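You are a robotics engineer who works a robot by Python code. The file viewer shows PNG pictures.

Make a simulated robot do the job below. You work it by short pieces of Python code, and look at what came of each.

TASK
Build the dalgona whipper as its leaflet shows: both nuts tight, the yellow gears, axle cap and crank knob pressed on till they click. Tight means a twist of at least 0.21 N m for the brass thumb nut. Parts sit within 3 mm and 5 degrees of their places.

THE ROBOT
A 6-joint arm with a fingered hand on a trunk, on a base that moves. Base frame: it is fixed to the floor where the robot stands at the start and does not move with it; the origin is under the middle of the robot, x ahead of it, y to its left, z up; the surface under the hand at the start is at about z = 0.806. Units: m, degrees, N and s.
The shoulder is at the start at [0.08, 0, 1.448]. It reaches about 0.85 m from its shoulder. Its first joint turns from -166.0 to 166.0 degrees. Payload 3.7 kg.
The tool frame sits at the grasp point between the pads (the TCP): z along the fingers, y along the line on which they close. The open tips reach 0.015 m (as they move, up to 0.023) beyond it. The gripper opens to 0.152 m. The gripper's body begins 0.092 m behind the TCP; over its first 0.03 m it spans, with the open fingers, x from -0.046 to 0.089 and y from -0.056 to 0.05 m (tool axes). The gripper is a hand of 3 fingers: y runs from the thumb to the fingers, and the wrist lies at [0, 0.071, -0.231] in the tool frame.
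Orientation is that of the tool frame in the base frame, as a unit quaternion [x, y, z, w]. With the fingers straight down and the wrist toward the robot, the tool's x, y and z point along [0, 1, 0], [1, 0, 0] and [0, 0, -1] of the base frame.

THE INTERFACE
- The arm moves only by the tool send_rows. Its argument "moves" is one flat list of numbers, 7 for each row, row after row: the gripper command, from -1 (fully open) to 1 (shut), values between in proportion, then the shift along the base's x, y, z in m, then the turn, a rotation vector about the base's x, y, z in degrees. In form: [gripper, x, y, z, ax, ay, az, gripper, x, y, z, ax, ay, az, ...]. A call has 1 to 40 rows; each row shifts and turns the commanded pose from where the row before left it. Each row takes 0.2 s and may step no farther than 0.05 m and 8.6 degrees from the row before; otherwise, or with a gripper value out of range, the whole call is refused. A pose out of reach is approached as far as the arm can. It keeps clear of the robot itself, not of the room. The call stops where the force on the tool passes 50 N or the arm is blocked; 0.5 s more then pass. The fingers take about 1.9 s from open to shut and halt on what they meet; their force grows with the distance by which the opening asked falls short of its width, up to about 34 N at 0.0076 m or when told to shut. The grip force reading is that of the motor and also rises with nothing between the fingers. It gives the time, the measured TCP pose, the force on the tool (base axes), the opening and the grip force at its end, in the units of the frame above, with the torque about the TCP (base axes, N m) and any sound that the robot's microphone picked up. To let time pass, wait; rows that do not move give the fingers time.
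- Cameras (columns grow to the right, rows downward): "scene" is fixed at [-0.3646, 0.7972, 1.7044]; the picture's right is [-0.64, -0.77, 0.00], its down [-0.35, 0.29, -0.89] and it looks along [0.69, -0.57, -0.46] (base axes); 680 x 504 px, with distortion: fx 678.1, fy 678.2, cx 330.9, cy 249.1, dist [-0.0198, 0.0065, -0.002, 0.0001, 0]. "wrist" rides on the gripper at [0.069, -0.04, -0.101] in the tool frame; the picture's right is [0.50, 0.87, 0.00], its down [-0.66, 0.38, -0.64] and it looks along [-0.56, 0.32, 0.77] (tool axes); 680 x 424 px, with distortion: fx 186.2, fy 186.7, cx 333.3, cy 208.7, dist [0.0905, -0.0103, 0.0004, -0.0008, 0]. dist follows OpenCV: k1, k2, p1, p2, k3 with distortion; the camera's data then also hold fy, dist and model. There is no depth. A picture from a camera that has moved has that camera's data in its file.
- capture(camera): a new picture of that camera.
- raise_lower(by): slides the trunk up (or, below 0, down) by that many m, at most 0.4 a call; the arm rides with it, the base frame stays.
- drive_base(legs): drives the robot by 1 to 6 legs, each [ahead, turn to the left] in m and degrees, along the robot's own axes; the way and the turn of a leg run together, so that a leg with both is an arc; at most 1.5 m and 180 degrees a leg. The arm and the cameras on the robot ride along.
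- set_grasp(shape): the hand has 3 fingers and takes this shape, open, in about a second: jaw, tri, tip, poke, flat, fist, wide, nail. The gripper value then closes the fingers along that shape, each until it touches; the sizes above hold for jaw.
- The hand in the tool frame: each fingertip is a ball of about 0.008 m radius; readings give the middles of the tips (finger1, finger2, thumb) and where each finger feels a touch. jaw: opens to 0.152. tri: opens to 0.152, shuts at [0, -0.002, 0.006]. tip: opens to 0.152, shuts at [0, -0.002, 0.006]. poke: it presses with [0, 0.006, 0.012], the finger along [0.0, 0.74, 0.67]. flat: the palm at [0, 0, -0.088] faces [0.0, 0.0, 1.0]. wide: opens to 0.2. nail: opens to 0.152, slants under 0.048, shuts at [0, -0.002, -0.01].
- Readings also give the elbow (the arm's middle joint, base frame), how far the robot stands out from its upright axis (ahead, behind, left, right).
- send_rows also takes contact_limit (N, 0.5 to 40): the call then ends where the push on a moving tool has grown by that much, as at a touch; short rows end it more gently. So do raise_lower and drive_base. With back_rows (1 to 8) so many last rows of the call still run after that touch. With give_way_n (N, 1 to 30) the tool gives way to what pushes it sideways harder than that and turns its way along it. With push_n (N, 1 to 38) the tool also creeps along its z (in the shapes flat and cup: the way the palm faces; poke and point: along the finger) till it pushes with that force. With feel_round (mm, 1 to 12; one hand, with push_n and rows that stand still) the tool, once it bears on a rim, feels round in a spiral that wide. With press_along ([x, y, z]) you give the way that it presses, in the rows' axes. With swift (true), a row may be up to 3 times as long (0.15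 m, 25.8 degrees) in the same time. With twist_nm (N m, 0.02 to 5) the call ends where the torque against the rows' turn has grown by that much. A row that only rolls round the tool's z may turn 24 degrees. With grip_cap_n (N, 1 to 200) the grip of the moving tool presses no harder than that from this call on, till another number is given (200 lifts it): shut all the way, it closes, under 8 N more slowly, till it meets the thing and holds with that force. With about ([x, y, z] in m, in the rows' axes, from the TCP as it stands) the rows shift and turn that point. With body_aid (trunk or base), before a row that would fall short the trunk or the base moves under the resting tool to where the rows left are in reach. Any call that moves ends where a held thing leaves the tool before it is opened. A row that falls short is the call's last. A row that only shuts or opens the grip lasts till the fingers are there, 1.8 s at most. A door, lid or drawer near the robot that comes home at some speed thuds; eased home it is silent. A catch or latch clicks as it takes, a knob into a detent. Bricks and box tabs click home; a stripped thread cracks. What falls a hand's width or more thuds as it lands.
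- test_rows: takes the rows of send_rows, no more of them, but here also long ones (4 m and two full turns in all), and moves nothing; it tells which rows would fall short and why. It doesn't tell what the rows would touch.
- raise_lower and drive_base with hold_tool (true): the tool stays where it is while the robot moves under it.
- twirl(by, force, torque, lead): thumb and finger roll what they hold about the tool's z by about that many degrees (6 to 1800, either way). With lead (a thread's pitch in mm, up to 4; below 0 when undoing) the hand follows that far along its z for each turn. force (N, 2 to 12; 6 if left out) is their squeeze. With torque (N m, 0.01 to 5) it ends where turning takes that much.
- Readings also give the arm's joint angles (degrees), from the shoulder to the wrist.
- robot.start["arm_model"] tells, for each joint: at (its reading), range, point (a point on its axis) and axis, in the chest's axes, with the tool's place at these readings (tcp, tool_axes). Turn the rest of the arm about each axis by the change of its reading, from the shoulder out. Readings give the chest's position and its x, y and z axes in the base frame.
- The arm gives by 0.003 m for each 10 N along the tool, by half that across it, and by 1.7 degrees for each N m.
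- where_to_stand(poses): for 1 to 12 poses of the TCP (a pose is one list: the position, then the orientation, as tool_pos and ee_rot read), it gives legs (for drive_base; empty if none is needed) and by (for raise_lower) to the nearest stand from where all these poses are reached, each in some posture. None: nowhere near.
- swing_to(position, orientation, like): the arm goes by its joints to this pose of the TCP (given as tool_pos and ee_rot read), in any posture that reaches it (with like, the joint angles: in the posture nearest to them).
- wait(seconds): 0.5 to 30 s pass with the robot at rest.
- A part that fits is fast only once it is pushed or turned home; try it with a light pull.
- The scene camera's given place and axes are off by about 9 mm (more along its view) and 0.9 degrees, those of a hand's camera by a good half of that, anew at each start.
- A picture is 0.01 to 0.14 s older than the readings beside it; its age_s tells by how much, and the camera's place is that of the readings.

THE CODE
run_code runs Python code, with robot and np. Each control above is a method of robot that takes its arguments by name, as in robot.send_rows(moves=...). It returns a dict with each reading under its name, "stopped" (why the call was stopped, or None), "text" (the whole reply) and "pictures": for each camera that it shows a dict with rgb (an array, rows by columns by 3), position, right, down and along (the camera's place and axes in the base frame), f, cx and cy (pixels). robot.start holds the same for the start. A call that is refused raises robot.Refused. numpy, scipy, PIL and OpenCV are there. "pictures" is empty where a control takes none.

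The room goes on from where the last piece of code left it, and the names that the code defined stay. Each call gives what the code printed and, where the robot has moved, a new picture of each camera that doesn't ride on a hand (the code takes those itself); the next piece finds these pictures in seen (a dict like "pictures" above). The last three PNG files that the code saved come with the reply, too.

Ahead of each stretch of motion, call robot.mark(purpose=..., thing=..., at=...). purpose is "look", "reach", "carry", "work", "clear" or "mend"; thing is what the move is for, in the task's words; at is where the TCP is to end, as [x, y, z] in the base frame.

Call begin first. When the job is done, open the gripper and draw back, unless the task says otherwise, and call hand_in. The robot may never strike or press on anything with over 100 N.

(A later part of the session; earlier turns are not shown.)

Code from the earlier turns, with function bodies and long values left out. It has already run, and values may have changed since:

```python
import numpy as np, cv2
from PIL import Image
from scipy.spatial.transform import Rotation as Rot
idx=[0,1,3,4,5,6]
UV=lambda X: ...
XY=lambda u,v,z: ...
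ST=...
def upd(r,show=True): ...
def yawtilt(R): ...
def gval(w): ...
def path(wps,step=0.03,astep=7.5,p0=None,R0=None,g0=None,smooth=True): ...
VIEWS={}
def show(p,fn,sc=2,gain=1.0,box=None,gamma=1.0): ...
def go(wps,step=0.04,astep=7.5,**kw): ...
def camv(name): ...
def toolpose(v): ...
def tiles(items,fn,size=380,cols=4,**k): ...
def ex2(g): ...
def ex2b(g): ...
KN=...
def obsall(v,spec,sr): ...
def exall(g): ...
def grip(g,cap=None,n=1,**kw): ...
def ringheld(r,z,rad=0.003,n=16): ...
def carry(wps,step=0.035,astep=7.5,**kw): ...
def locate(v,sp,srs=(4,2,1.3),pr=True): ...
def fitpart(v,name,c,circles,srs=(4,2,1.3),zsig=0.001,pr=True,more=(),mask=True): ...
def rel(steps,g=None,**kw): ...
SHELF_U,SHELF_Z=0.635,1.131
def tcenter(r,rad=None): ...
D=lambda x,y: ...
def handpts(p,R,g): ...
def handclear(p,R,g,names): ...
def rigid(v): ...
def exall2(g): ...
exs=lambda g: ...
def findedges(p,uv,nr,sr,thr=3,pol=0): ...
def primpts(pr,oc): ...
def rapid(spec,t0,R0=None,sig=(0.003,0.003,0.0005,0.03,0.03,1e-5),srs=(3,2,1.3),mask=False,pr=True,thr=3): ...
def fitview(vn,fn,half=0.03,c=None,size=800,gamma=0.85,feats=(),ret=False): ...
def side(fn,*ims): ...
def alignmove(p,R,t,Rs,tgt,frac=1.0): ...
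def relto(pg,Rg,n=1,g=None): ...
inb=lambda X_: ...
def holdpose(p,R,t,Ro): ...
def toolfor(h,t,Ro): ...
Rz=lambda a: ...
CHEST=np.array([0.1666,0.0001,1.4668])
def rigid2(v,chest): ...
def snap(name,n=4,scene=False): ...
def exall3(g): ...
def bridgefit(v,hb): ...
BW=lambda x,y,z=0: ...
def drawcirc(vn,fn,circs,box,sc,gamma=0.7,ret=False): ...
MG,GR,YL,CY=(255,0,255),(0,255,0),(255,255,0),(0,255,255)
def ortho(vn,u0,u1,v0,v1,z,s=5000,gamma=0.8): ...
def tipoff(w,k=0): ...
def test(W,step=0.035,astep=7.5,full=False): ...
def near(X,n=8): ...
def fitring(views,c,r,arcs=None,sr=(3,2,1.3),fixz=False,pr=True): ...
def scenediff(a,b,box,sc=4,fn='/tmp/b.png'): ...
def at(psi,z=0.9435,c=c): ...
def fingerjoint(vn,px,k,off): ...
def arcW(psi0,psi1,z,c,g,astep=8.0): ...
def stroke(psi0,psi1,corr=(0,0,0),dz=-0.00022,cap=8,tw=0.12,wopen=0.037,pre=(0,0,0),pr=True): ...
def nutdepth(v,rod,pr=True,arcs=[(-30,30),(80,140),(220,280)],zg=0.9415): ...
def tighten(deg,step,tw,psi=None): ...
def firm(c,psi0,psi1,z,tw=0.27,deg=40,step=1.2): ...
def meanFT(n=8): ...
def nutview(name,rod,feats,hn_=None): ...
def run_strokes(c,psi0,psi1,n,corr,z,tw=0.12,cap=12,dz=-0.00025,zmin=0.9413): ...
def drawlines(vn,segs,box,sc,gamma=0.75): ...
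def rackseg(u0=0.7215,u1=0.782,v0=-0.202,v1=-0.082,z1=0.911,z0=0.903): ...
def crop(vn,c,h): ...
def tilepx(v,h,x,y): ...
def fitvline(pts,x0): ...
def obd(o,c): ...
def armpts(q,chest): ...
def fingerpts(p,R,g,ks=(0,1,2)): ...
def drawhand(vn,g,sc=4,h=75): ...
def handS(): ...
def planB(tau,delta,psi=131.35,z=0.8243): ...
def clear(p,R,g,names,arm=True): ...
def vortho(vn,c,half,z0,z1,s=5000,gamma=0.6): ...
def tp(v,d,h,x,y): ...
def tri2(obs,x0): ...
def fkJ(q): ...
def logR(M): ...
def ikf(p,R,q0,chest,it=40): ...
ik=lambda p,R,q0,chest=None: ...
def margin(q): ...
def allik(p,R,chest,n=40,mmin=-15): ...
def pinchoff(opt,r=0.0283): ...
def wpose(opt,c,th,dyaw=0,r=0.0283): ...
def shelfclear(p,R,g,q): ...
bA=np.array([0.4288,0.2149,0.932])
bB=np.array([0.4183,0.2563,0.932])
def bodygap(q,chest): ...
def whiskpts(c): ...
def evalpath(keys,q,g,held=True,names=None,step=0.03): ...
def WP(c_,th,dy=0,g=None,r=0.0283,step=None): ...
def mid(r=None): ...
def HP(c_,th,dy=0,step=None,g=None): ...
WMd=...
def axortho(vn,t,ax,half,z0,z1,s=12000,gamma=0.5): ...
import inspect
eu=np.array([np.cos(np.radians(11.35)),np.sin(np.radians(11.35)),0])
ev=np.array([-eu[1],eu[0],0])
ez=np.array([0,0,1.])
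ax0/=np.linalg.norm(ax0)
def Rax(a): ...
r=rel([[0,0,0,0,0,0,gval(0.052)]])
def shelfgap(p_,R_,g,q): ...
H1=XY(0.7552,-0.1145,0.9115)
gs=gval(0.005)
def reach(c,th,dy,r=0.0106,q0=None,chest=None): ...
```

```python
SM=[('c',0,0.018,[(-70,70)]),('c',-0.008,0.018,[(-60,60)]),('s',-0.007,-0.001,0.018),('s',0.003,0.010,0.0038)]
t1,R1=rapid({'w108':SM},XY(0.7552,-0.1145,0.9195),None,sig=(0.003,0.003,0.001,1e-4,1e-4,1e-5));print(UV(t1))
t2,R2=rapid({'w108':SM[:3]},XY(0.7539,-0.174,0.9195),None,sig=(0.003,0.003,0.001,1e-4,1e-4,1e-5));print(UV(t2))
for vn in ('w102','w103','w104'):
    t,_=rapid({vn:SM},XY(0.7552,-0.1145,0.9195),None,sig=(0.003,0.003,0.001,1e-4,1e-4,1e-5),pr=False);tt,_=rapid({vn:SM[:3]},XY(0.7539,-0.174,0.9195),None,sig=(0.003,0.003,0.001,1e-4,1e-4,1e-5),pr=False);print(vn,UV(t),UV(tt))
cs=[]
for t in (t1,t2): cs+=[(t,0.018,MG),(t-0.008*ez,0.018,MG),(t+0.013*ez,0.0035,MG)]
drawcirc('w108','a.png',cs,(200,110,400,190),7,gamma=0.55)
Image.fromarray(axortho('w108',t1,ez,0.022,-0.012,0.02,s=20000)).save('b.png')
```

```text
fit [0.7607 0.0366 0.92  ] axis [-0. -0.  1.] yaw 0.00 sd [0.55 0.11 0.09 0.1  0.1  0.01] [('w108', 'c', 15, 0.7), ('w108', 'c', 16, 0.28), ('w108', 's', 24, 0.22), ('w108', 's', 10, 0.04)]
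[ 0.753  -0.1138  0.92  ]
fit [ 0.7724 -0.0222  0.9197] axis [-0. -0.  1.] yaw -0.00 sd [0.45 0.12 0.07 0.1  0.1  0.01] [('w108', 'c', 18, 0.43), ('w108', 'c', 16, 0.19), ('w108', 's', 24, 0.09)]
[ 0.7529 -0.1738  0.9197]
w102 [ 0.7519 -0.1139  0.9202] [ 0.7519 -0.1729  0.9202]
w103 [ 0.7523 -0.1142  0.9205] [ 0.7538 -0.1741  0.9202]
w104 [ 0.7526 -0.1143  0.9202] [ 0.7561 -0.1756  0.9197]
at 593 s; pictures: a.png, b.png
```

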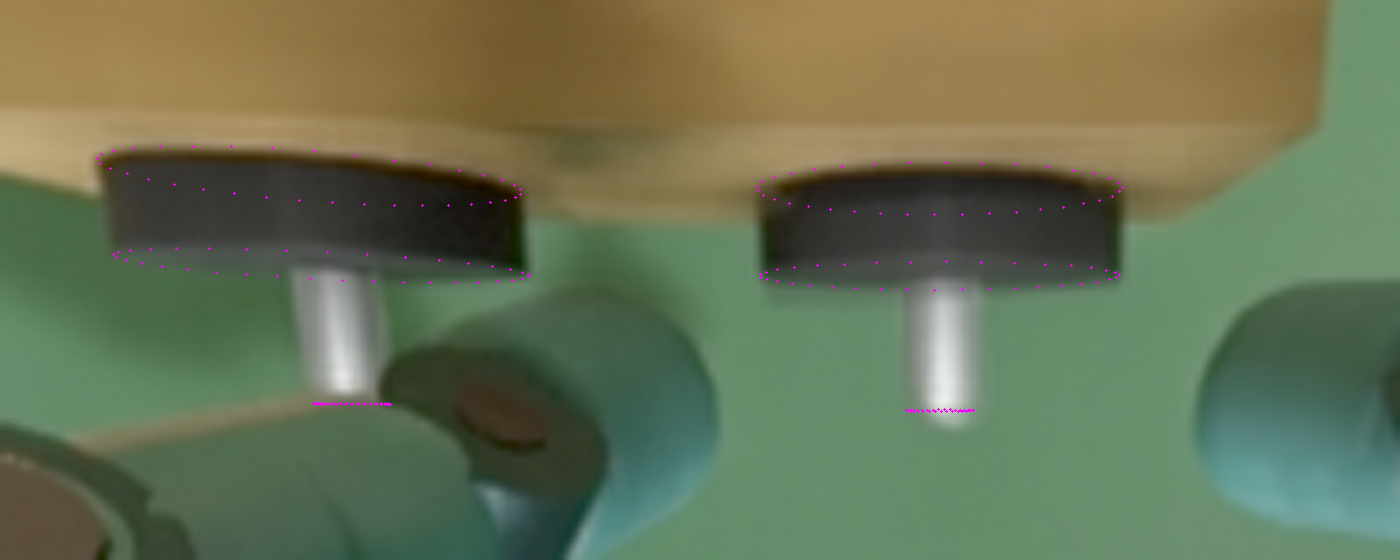

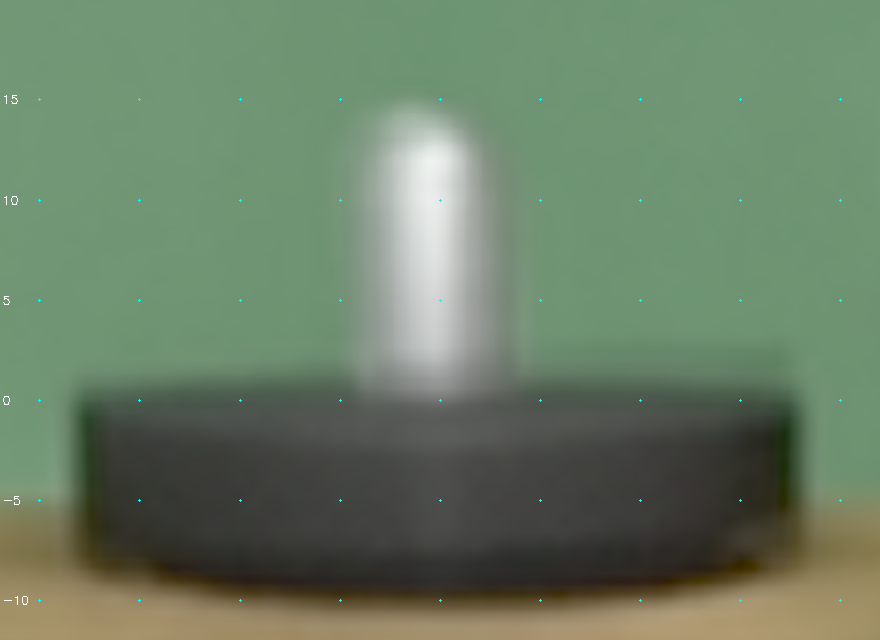

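```python
snap('w109',n=6)
t1,R1=rapid({'w109':SM},XY(0.7540,-0.1145,0.9198),None,sig=(0.003,0.003,0.001,1e-4,1e-4,1e-5));print(UV(t1))
t2,R2=rapid({'w109':SM[:3]},XY(0.7539,-0.174,0.9195),None,sig=(0.003,0.003,0.001,1e-4,1e-4,1e-5));print(UV(t2))
Image.fromarray(np.hstack([axortho('w109',t1,ez,0.022,-0.012,0.02,s=15000),axortho('w102',XY(0.7519,-0.1139,0.9202),ez,0.022,-0.012,0.02,s=15000)])).save('b.png')
# the first pinch's touch points give the disc's centre in the tool frame, as a check on the depth from the picture
p_,R_=toolpose('w106');tt,RR=rapid({'w106':WMd[:4]},XY(0.7568,-0.1125,0.9501),Rax(ax0),sig=(0.003,0.003,0.002,0.06,0.06,1e-5),pr=False)
for x in ([0.0234,0.0073,0.0142],[0.0043,-0.0221,0.0077]):
    d=RR.T@(p_+R_@np.array(x)-tt);print(UV(p_+R_@np.array(x)),np.hypot(*d[:2]),d)
print(UV(tt))
```

```text
fit [0.7598 0.0364 0.9199] axis [-0.  0.  1.] yaw 0.00 sd [0.44 0.1  0.08 0.1  0.1  0.01] [('w109', 'c', 18, 0.5), ('w109', 'c', 16, 0.17), ('w109', 's', 24, 0.09), ('w109', 's', 16, 0.04)]
[ 0.7521 -0.1139  0.9199]
fit [ 0.7723 -0.0223  0.9197] axis [-0. -0.  1.] yaw -0.00 sd [0.44 0.12 0.07 0.1  0.1  0.01] [('w109', 'c', 17, 0.37), ('w109', 'c', 16, 0.2), ('w109', 's', 24, 0.09)]
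[ 0.7528 -0.1738  0.9197]
[ 0.7594 -0.0957  0.9472] 0.017187765326780145 [-0.0017  0.0171 -0.0011]
[ 0.7544 -0.1307  0.9516] 0.018487562690019072 [ 0.0006 -0.0185 -0.001 ]
[ 0.7575 -0.1125  0.9504]
at 593 s; pictures: b.png
```

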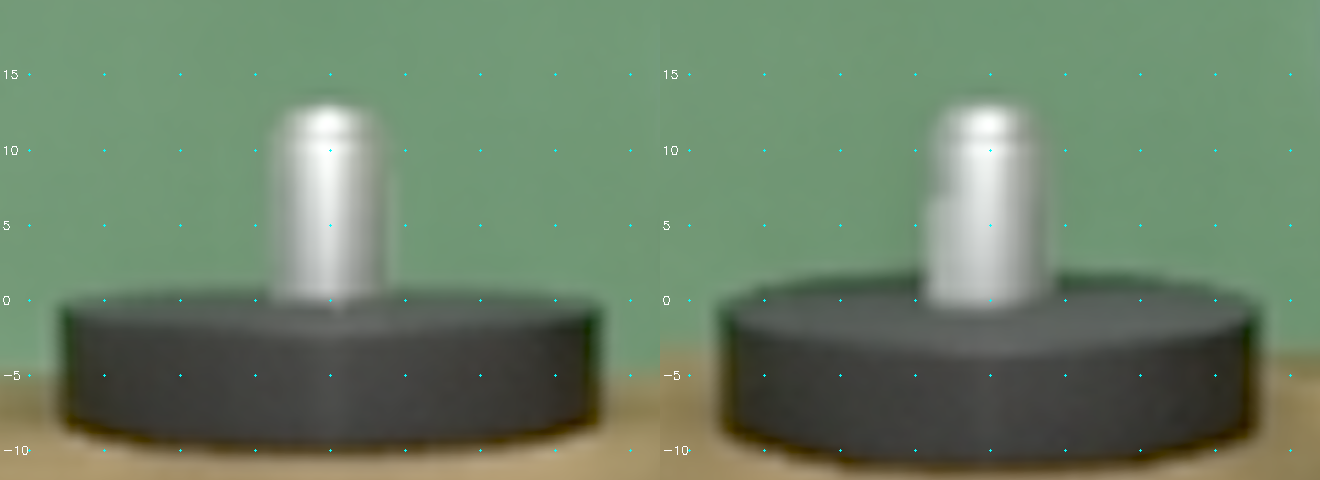

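```python
ims=[]
for vn,c in (('w102',XY(0.7519,-0.1139,0.9202)),('w103',XY(0.7523,-0.1142,0.9205)),('w104',XY(0.7526,-0.1143,0.9202)),('w109',t1),('w102',XY(0.7519,-0.1729,0.9202)),('w103',XY(0.7538,-0.1741,0.9202)),('w106',XY(0.7529,-0.1738,0.9197)),('w107',XY(0.7529,-0.1738,0.9197)),('w106',tt),('w107',XY(0.7443,-0.1119,0.9354))):
    ims.append(axortho(vn,c,ez,0.009,-0.003,0.017,s=15000,gamma=0.8))
Image.fromarray(np.vstack([np.hstack(ims[:5]),np.hstack(ims[5:])])).save('a.png')
g1=np.array([0.4777,-0.0628,0.816]);g2=np.array([0.6132,-0.1304,0.816])
tiles([(v,g1,0.03,[]) for v in near(g1,4)]+[(v,g2,0.03,[]) for v in near(g2,4)],'b.png',size=340)
```

```text
at 593 s; pictures: a.png, b.png
```

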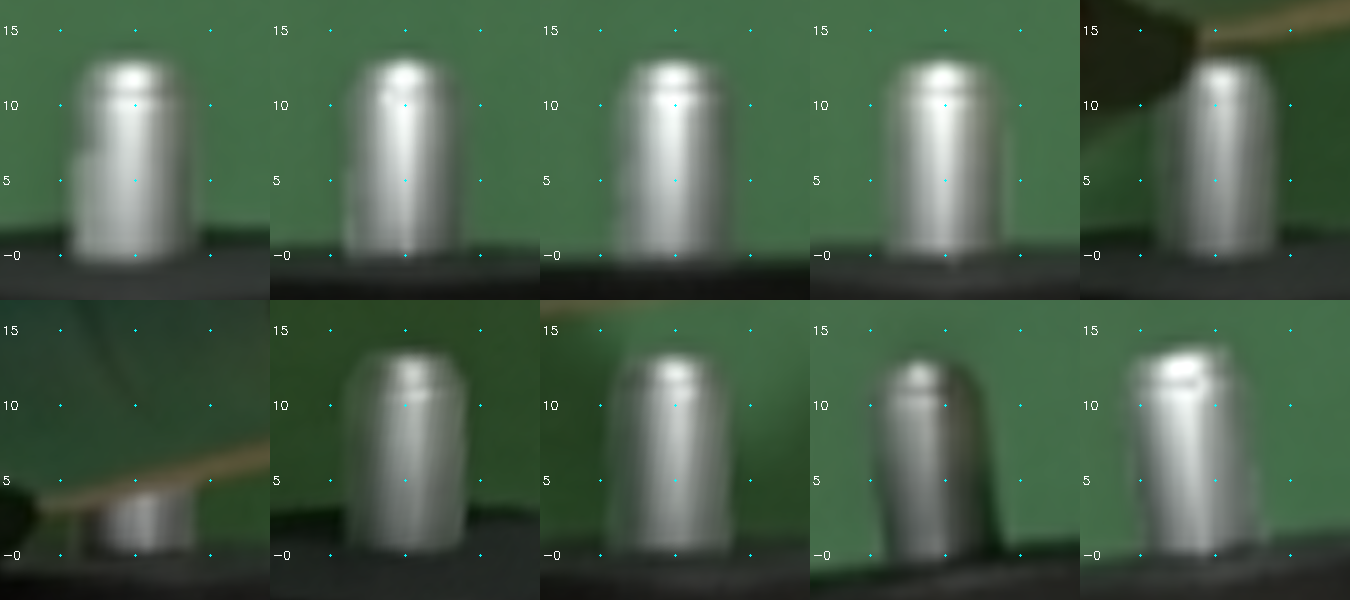

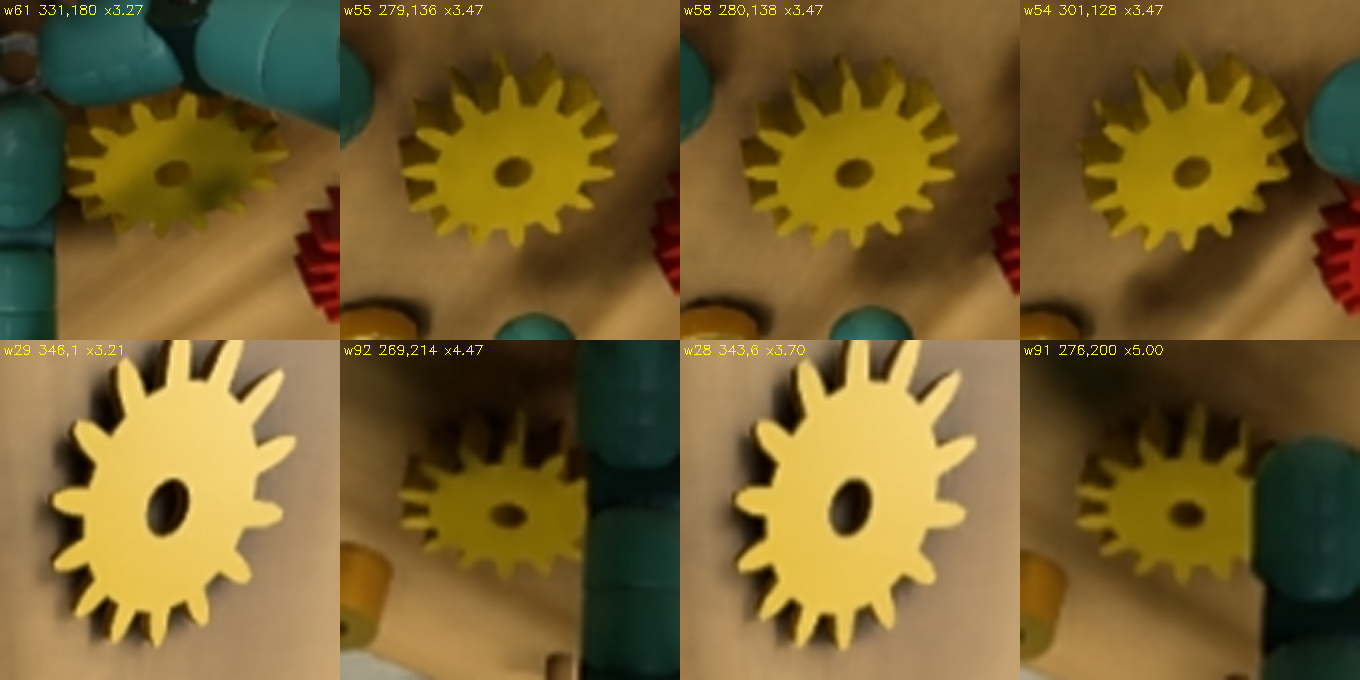

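```python
t5,R5=rapid({'w105':SM},XY(0.7540,-0.114,0.9199),None,sig=(0.003,0.003,0.001,0.03,0.03,1e-5));print(UV(t5),[round(R5[:,2]@e,3) for e in (eu,ev)])
ims=[]
for vn,t,R in (('w104',XY(0.7526,-0.1143,0.9202),np.eye(3)),('w105',t5,R5),('w106',tt,RR)):
    p_,R_=toolpose(vn);q=camv(vn)
    cs=[(t,0.018,MG,R),(t-0.008*R[:,2],0.018,MG,R),(t+0.013*R[:,2],0.003,MG,R)]
    for x in VIEWS[vn]['tips']:
        X=p_+R_@np.array(x);cs.append((X,0.008,YL,Rax((X-q['position'])*np.sign((X-q['position'])[2]+1e-9)) if False else np.linalg.qr(np.c_[X-q['position'],[0,0,1.],[0,1.,0]])[0][:,[1,2,0]]))
    ims.append(drawcirc(vn,None,cs,(270,125,400,200),6,gamma=0.6,ret=True))
Image.fromarray(np.vstack(ims)).save('a.png')
```

```text
fit [0.7642 0.0378 0.9194] axis [0.0032 0.0045 1.    ] yaw -0.00 sd [ 0.46  0.11  0.17  4.02 11.33  0.01] [('w105', 'c', 19, 0.12), ('w105', 'c', 16, 0.12), ('w105', 's', 14, 0.51), ('w105', 's', 17, 0.28)]
[ 0.7567 -0.1133  0.9194] [np.float64(0.004), np.float64(0.004)]
at 593 s; pictures: a.png
```

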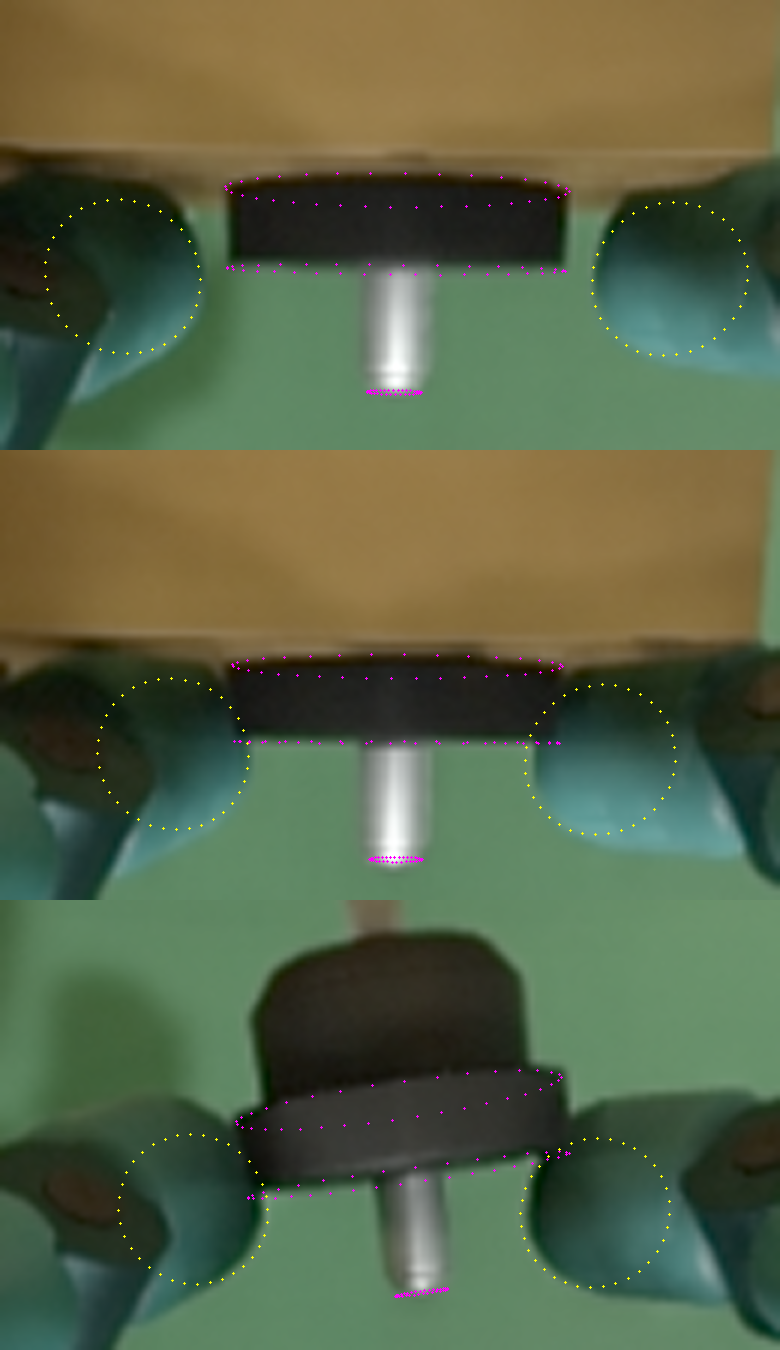

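```python
TH=66
wc=XY(0.7523,-0.1139,0.9199)
c_open=wc-0.0012*eu+0.0112*ez
pT,RT=wpose('U2',c_open,TH,0,0.017)
pM,RM=wpose('U2',XY(0.7465,-0.1135,0.9345),65.3,0,0.017)
W=[(pM,RM,gval(0.018),0.003),(pT,RT,gval(0.018),0.003)]
P=path(W);print(len(P))
for p_,R_,g_ in P:
    r_=0.008+0.076*(1-g_)/2;print(UV(p_),UV(p_+R_@pinchoff('U2',r_)),round(r_,4))
test(W)
robot.mark(purpose='mend',thing='whisk',at=[float(x) for x in pT])
r=go(W)
print(r['fingertips'],r.get('touch'))
snap('w110',n=6)
t1,R1=rapid({'w110':SM[:3]},wc,None,sig=(0.003,0.003,0.001,1e-4,1e-4,1e-5));print('whisk',UV(t1))
def tipsW(r=None): return [UV(ST['p']+ST['R']@np.array(x)).round(4).tolist() for x in (r or ST['last'])['fingertips']]
print(tipsW())
def tipcirc(vn):
    p_,R_=toolpose(vn);q=camv(vn);cs=[]
    for x in VIEWS[vn]['tips']:
        X=p_+R_@np.array(x);cs.append((X,0.008,YL,np.linalg.qr(np.c_[X-q['position'],[0,0,1.],[0,1.,0]])[0][:,[1,2,0]]))
    return cs
def wcirc(t,R=np.eye(3)): return [(t,0.018,MG,R),(t-0.008*R[:,2],0.018,MG,R),(t+0.013*R[:,2],0.003,MG,R)]
drawcirc('w110','a.png',wcirc(t1)+tipcirc('w110'),(260,125,410,235),8,gamma=0.6)
```

```text
7
[ 0.7389 -0.1129  0.9524] [ 0.7366 -0.1128  0.9345] 0.034
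[ 0.7403 -0.113   0.9505] [ 0.7391 -0.113   0.9345] 0.0298
[ 0.7418 -0.1132  0.9486] [ 0.7416 -0.1132  0.9345] 0.0255
[ 0.7432 -0.1133  0.9466] [ 0.7441 -0.1133  0.9345] 0.0212
[ 0.7446 -0.1135  0.9447] [ 0.7465 -0.1135  0.9345] 0.017
[ 0.7468 -0.1137  0.943 ] [ 0.7488 -0.1137  0.9328] 0.017
[ 0.7491 -0.1139  0.9413] [ 0.7511 -0.1139  0.9311] 0.017
6 rows: every row is in reach
fingertips at the last pose, as now bent (base frame): [[0.75, 0.064, 0.924], [0.776, 0.039, 0.971], [0.761, 0.006, 0.925]]
t 595.0 p [0.7563 0.0356 0.941 ] yaw 71.34 tilt 65.97 F [0.4, -0.1, -0.1] T [-0.02, -0.02, 0.01] w 0.0199 gf 0.1 q [-10.6, 3.0, 0.0, 81.5, -45.4, -50.8, -21.1] STOP: None
   > joints allow a turn about the tool's z of: [240.0, -90.0]
[[0.0119, 0.0072, 0.0044], [-0.013, 0.0076, 0.0037], [-0.0005, -0.014, 0.005]] None
fit [0.7612 0.0364 0.9195] axis [ 0. -0.  1.] yaw 0.00 sd [0.39 0.1  0.04 0.1  0.1  0.01] [('w110', 'c', 19, 0.28), ('w110', 'c', 16, 0.25), ('w110', 's', 24, 0.11)]
whisk [ 0.7535 -0.1141  0.9195]
[[0.7496, -0.1021, 0.934], [0.7578, -0.1142, 0.9543], [0.7502, -0.1267, 0.934]]
at 595 s; pictures: scene, a.png
```

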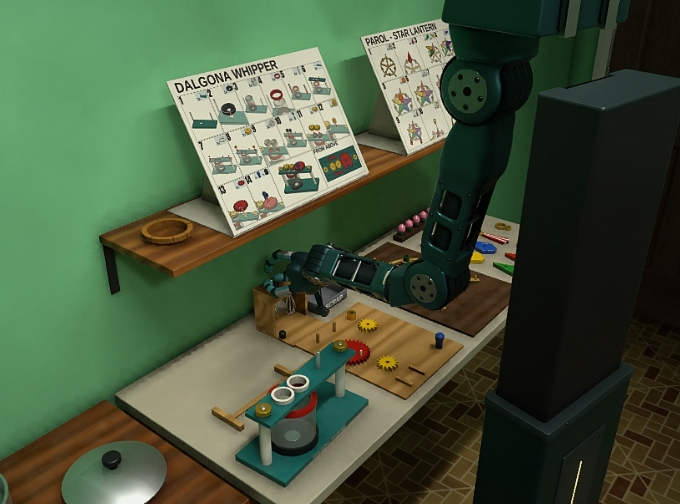

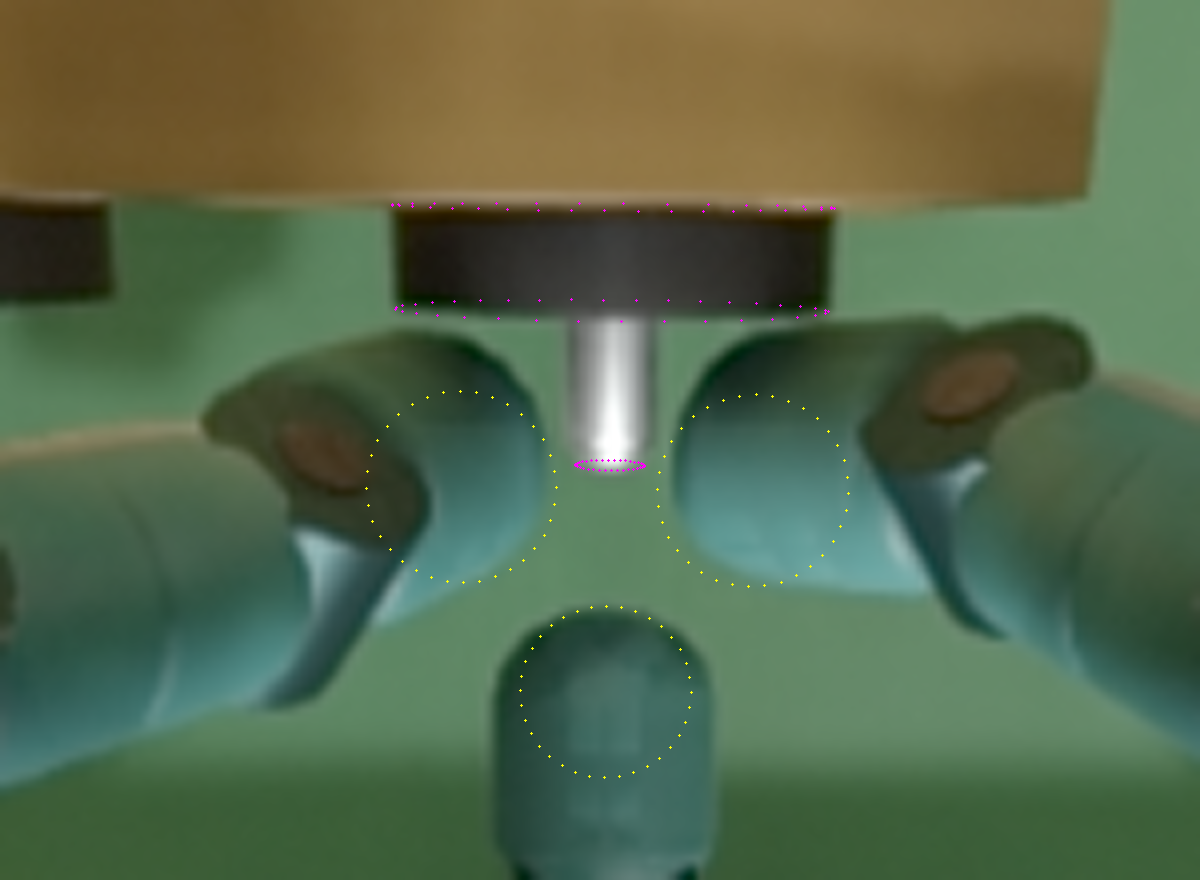

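```python
st=[0.0007*eu+0.0003*ev-0.0012*ez]+[-0.0008*ez]*6
r=rel([list(s) for s in st],contact_limit=2.0)
print(tipsW(),r.get('touch'))
def touchW(r=None): return [None if x is None else UV(ST['p']+ST['R']@np.array(x)).round(4).tolist() for x in ((r or ST['last']).get('touch') or [])]
snap('w111',n=4)
print(tipsW(),touchW())
t1,R1=rapid({'w111':SM[:3]},wc,None,sig=(0.003,0.003,0.001,1e-4,1e-4,1e-5));print('whisk',UV(t1))
drawcirc('w111','a.png',wcirc(t1)+tipcirc('w111'),(260,125,410,235),8,gamma=0.6)
```

```text
t 597.0 p [0.7573 0.0343 0.9384] yaw 71.32 tilt 66.12 F [0.5, -0.3, 0.2] T [0.0, 0.01, 0.0] w 0.0177 gf 0.1 q [-10.5, 3.5, 0.0, 80.2, -45.8, -50.2, -20.4] STOP: stopped in row 7: the force on the tool changed by as much as was asked; the commanded pose now lies on the row's line, as far along as the tool got
   > touch: [[0.0223, 0.0072, 0.0104], -, [0.0044, -0.023, 0.0107]]
   > joints allow a turn about the tool's z of: [240.0, -90.0]
   > stopped in row 7: the force on the tool changed by as much as was asked; the commanded pose now lies on the row's line, as far along as the tool got
[[0.7512, -0.1005, 0.927], [0.7619, -0.1153, 0.9521], [0.752, -0.1303, 0.9284]] [[0.0223, 0.0072, 0.0104], None, [0.0044, -0.023, 0.0107]]
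[[0.7519, -0.1, 0.9275], [0.7625, -0.1148, 0.9527], [0.7527, -0.1298, 0.929]] [[0.7531, -0.0975, 0.9204], None, [0.7535, -0.1326, 0.9207]]
fit [0.761  0.0361 0.9202] axis [-0.  0.  1.] yaw -0.00 sd [0.42 0.12 0.05 0.1  0.1  0.01] [('w111', 'c', 18, 0.52), ('w111', 'c', 16, 0.15), ('w111', 's', 17, 0.14)]
whisk [ 0.7532 -0.1143  0.9202]
at 597 s; pictures: scene, a.png
```

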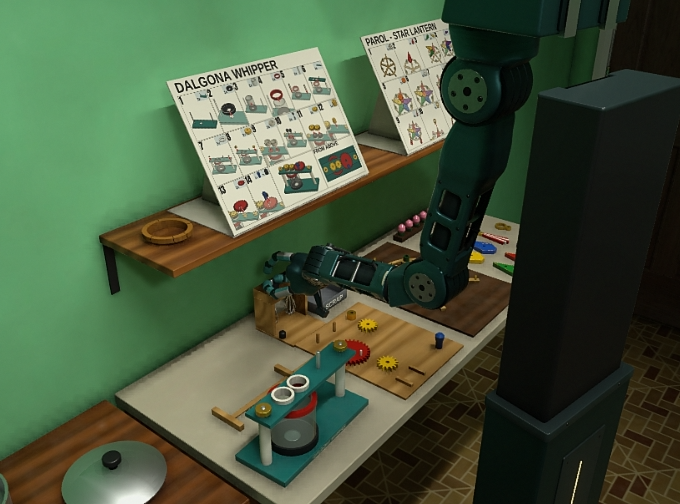

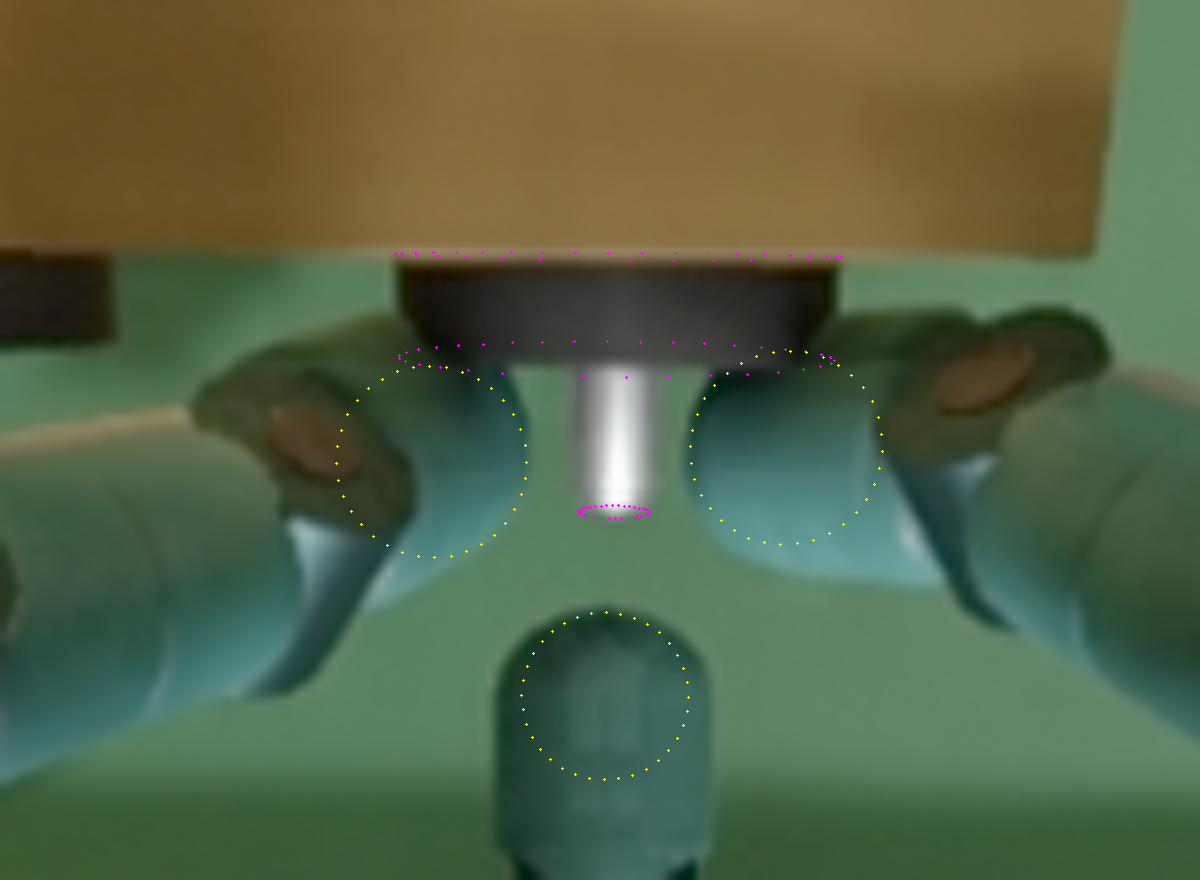

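```python
gs=gval(0.005)
r=rel([list(-0.0007*ez+0.0003*ev)+[0,0,0,gs],list(-0.0008*ez)+[0,0,0,gs],[0,0,0,0,0,0,gs],[0,0,0,0,0,0,gs]],grip_cap_n=8)
r=upd(robot.wait(seconds=0.5))
snap('w112',n=4)
print(r['fingertips']);print(tipsW(),touchW())
t1,R1=rapid({'w112':[SM[0],SM[1],SM[2]]},wc,None,sig=(0.001,0.003,0.001,0.03,1e-4,1e-5));print('whisk',UV(t1))
drawcirc('w112','a.png',wcirc(t1,R1)+tipcirc('w112'),(260,125,410,235),8,gamma=0.6)
```

```text
t 598.0 p [0.7573 0.0348 0.9373] yaw 71.32 tilt 66.12 F [0.3, 0.3, 0.3] T [0.0, -0.01, 0.0] w 0.0071 gf 3.7 q [-10.5, 3.5, 0.0, 79.9, -46.0, -50.0, -20.2] STOP: None
   > mean force: [-0.27, 0.59, -0.11]
   > touch: [[0.0074, 0.0003, 0.0075], -, [0.0033, -0.0051, 0.0068]]
   > joints allow a turn about the tool's z of: [240.0, -90.0]
t 598.5 p [0.7574 0.0348 0.9374] yaw 71.32 tilt 66.12 F [-0.1, -0.1, -0.1] T [0.0, 0.01, 0.01] w 0.0076 gf 3.3 q [-10.5, 3.5, 0.0, 79.9, -46.0, -50.0, -20.2] STOP: None
   > mean force: [0.06, 0.04, -0.2]
   > touch: [[0.0068, 0.0011, 0.0085], -, [0.003, -0.0051, 0.0069]]
[[0.0112, 0.006, 0.0061], [-0.0058, 0.0046, 0.0038], [0.0004, -0.0111, 0.0062]]
[[0.7524, -0.104, 0.9291], [0.756, -0.1137, 0.9429], [0.7528, -0.1242, 0.9298]] [[0.7552, -0.1104, 0.9294], None, [0.7538, -0.1177, 0.9302]]
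fit [0.7606 0.0358 0.9205] axis [-0.      0.0032  1.    ] yaw 0.00 sd [0.36 0.09 0.05 4.6  0.1  0.01] [('w112', 'c', 15, 0.41), ('w112', 'c', 16, 0.19), ('w112', 's', 20, 0.07)]
whisk [ 0.7528 -0.1146  0.9205]
at 598 s; pictures: scene, a.png
```

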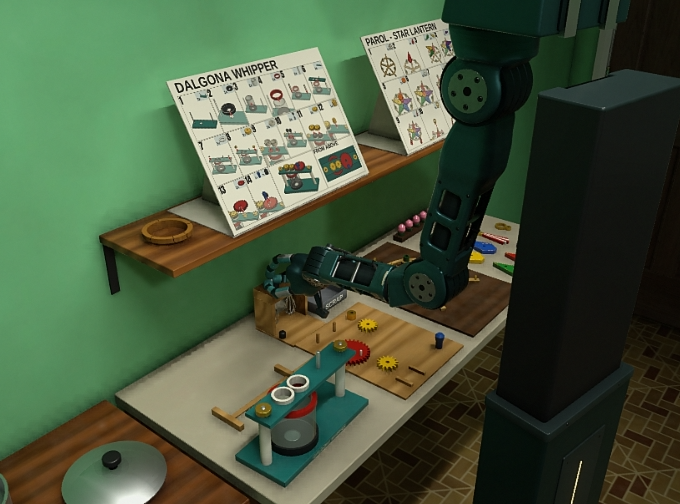

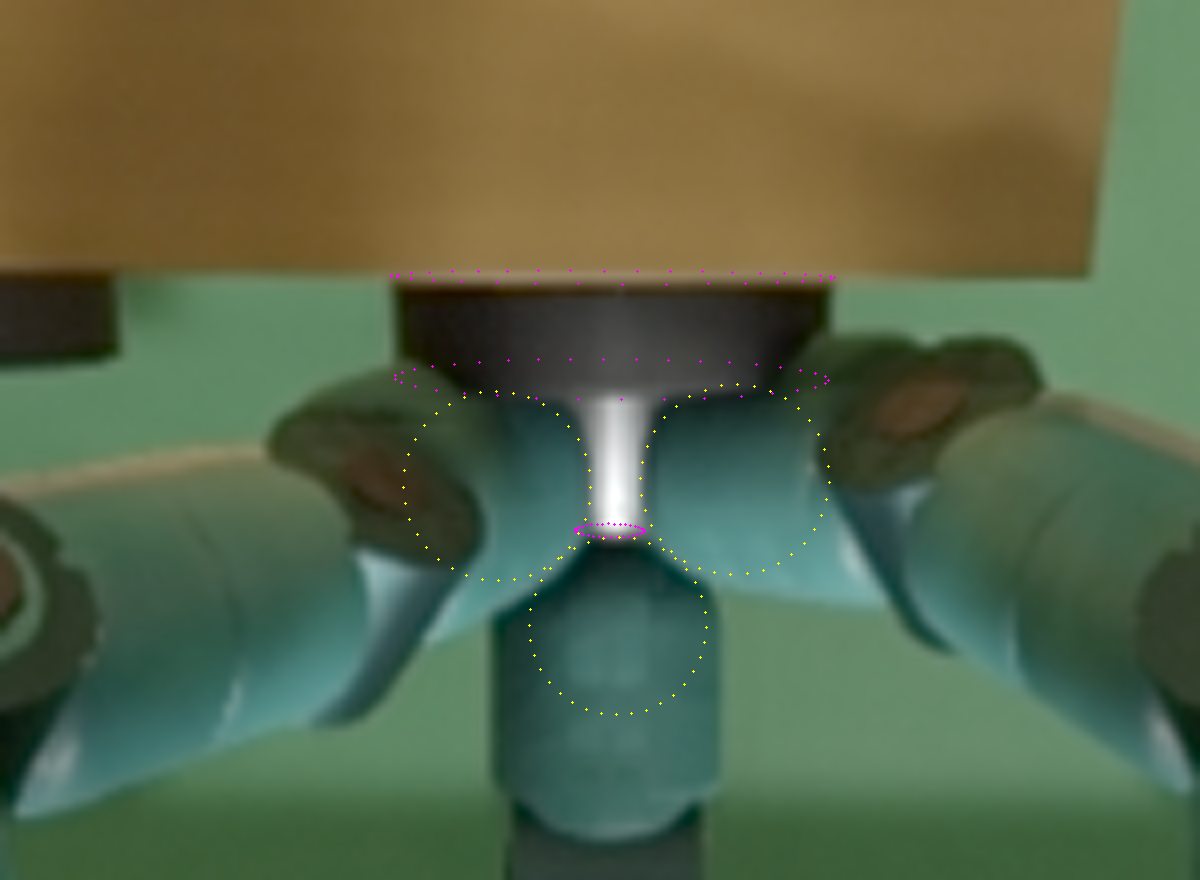

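```python
p0,R0=ST['p'].copy(),ST['R'].copy()
c0=XY(0.7538,-0.1143,0.9295);Hc=XY(0.7538,-0.1143,0.902)
def EX(L,al,du=0,step=None,H=None):
    Ra=Rot.from_rotvec(-np.radians(al)*ev).as_matrix();w=((Hc if H is None else H)+L*Ra@ez+Ra@(p0-c0)+du*eu,Ra@R0,gs);return w if step is None else w+(step,)
keys=[(0.0275,0),(0.05,0),(0.0675,2),(0.09,6),(0.11,9),(0.134,12)]
q=ST['q'].copy()
for L,al in keys:
    w=EX(L,al);q,e=ikf(w[0],w[1],q,CHEST);print(L,al,UV(w[0]),shelfgap(w[0],w[1],gs,q),round(margin(q)))
W=[EX(0.032,0,step=0.003),EX(0.05,0,step=0.006),EX(0.0675,2,step=0.006)]
robot.mark(purpose='carry',thing='whisk',at=[float(x) for x in W[-1][0]])
r=go(W,contact_limit=3)
snap('w113',n=4)
print(r['fingertips']);print(tipsW(),touchW())
show(VIEWS['w113'],'a.png',4,gamma=0.6,box=(200,30,470,250))
```

```text
0.0275 0 [ 0.7496 -0.1148  0.9377] (0.0625, 52, [0.554, 1.076]) 65
0.05 0 [ 0.7496 -0.1148  0.9602] (0.0532, 52, [0.553, 1.098]) 61
0.0675 2 [ 0.7469 -0.1148  0.9775] (0.0534, 50, [0.587, 1.055]) 57
0.09 6 [ 0.7393 -0.1148  0.9992] (0.0463, 38, [0.631, 1.066]) 52
0.11 9 [ 0.7311 -0.1148  1.0181] (0.0339, 37, [0.638, 1.081]) 48
0.134 12 [ 0.7201 -0.1148  1.0402] (0.0181, 12, [0.642, 1.1]) 43
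t 600.8 p [0.7537 0.0345 0.9778] yaw 71.39 tilt 68.07 F [0.1, -0.5, -1.1] T [-0.03, -0.01, 0.02] w 0.0076 gf 4.3 q [-10.6, 1.2, 0.0, 89.7, -42.9, -53.9, -24.9] STOP: None
   > touch: [[0.0067, 0.0009, 0.0083], -, [0.0025, -0.0048, 0.0069]]
   > joints allow a turn about the tool's z of: [240.0, -90.0]
[[0.0112, 0.006, 0.0061], [-0.0058, 0.0046, 0.0038], [0.0004, -0.0111, 0.0062]]
[[0.7497, -0.103, 0.9686], [0.7528, -0.1127, 0.9824], [0.7501, -0.1232, 0.9693]] [[0.7523, -0.1097, 0.969], None, [0.7513, -0.1167, 0.9703]]
at 601 s; pictures: scene, a.png
```

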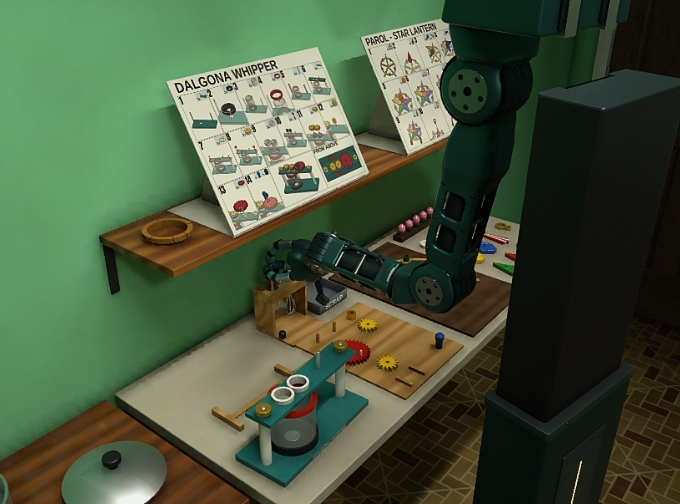

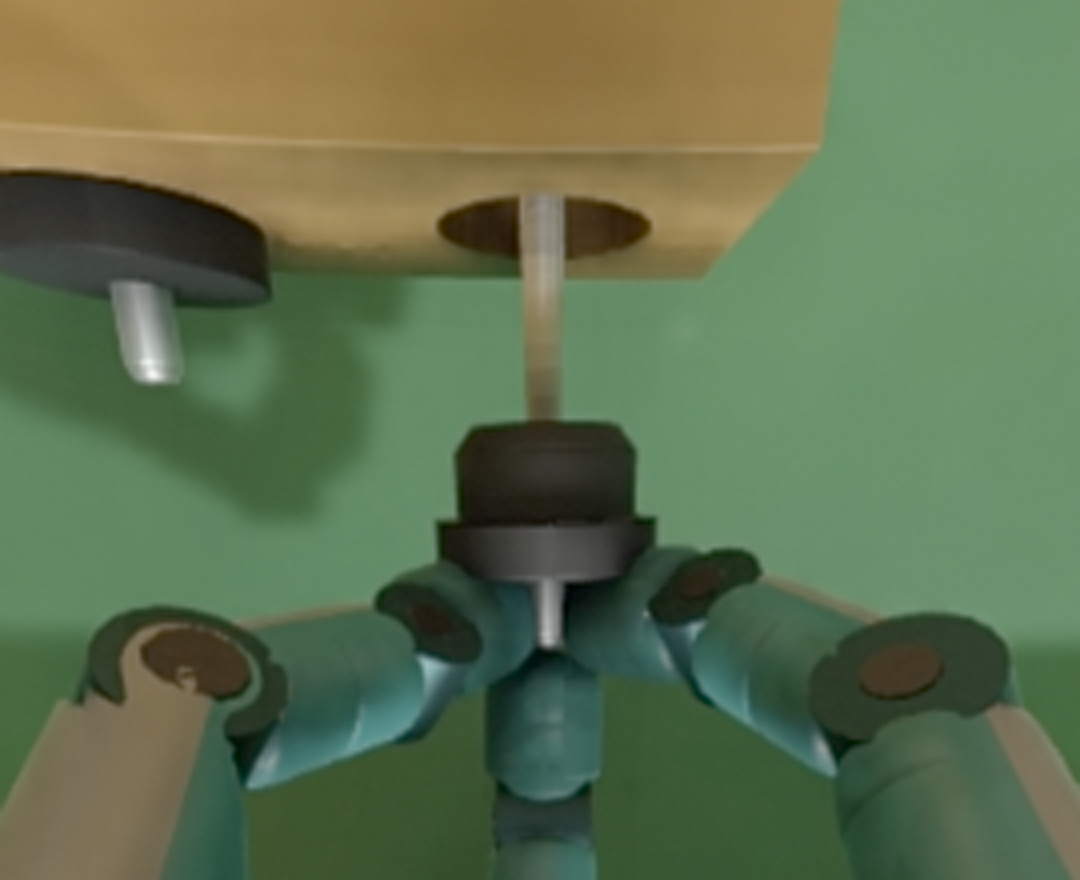

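```python
th_,_=rapid({'w113':[('c',0,0.0159,None)]},XY(0.7538,-0.1143,0.9118),None,sig=(0.003,0.003,0.0005,1e-4,1e-4,1e-5));print('hole',UV(th_))
for rr in (0.0152,0.0155,0.0162): print(rr,UV(rapid({'w113':[('c',0,rr,None)]},XY(0.7538,-0.1143,0.9118),None,sig=(0.003,0.003,0.0005,1e-4,1e-4,1e-5),pr=False)[0]))
WM2=[('c',-0.008,0.018,[(-50,50)]),('c',0,0.018,[(-25,25)]),('s',-0.019,-0.010,0.015),('s',-0.046,-0.026,0.003),('c',-0.023,0.012,[(-50,50)])]
Ra=Rot.from_rotvec(-np.radians(2)*ev).as_matrix()
tw,Rw=rapid({'w113':WM2},XY(0.7515,-0.1135,0.9602),Ra,sig=(0.001,0.003,0.001,0.03,0.03,1e-5));print(UV(tw),[round(Rw[:,2]@e,3) for e in (eu,ev)],UV(tw-0.058*Rw[:,2]))
drawcirc('w113','a.png',wcirc(tw,Rw)+[(th_,0.0159,CY),(tw-0.019*Rw[:,2],0.015,GR,Rw),(tw-0.023*Rw[:,2],0.012,GR,Rw),(tw-0.048*Rw[:,2],0.003,GR,Rw)],(285,60,385,200),8,gamma=0.6)
```

```text
fit [0.7637 0.0368 0.9117] axis [0. 0. 1.] yaw 0.00 sd [0.72 0.19 0.19 0.1  0.1  0.01] [('w113', 'c', 48, 0.08)]
hole [ 0.756  -0.1143  0.9117]
0.0152 [ 0.7515 -0.1143  0.9127]
0.0155 [ 0.7534 -0.1143  0.9123]
0.0162 [ 0.7579 -0.1142  0.9112]
fit [0.762  0.0375 0.9614] axis [-0.0676  0.0155  0.9976] yaw 0.06 sd [ 0.48  0.13  0.13  3.79 10.6   0.01] [('w113', 'c', 11, 0.13), ('w113', 'c', 7, 0.24), ('w113', 's', 24, 0.04), ('w113', 's', 24, 0.11), ('w113', 'c', 14, 0.07)]
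[ 0.7545 -0.1132  0.9614] [np.float64(-0.063), np.float64(0.028)] [ 0.7581 -0.1149  0.9035]
at 601 s; pictures: a.png
```

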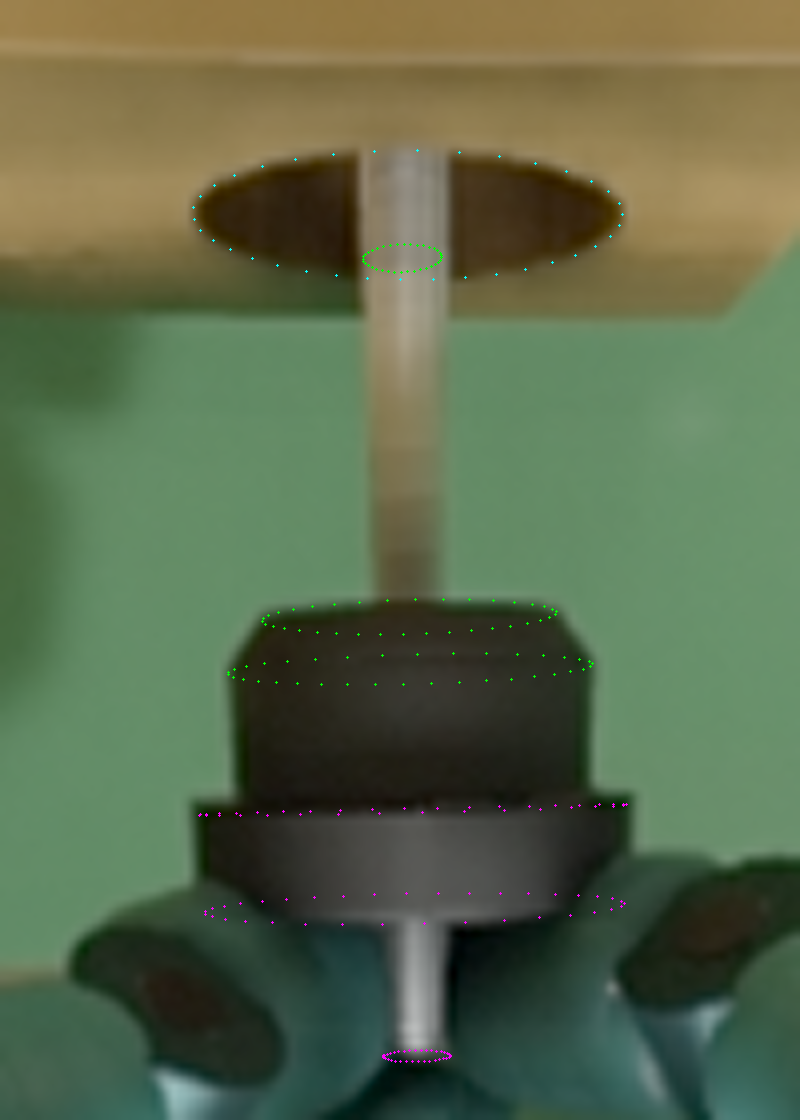

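```python
H2=Hc-0.0015*eu+0.0012*ev
W=[EX(0.09,6,step=0.006,H=H2),EX(0.11,9,step=0.006,H=H2),EX(0.135,12,step=0.006,H=H2)]
robot.mark(purpose='carry',thing='whisk',at=[float(x) for x in W[-1][0]])
r=go(W,contact_limit=3)
snap('w114',n=4)
print(r['fingertips']);print(tipsW(),touchW())
show(VIEWS['w114'],'a.png',3,gamma=0.6,box=(150,0,520,260))
```

```text
t 604.0 p [0.7262 0.0319 1.0386] yaw 71.49 tilt 78.03 F [0.0, 0.0, -0.7] T [-0.01, 0.0, -0.01] w 0.0083 gf 4.1 q [-10.8, -6.9, 0.0, 104.1, -45.1, -51.4, -21.5] STOP: None
   > touch: [[0.0071, 0.0015, 0.0064], -, [0.0027, -0.0057, 0.0076]]
   > joints allow a turn about the tool's z of: [240.0, -90.0]
[[0.0105, 0.0064, 0.0047], [-0.0058, 0.0046, 0.0038], [0.0, -0.0116, 0.0058]]
[[0.7211, -0.1016, 1.033], [0.7229, -0.1112, 1.0461], [0.7222, -0.1224, 1.0329]] [[0.7229, -0.1075, 1.0331], None, [0.7241, -0.1159, 1.0331]]
at 604 s; pictures: scene, a.png
```

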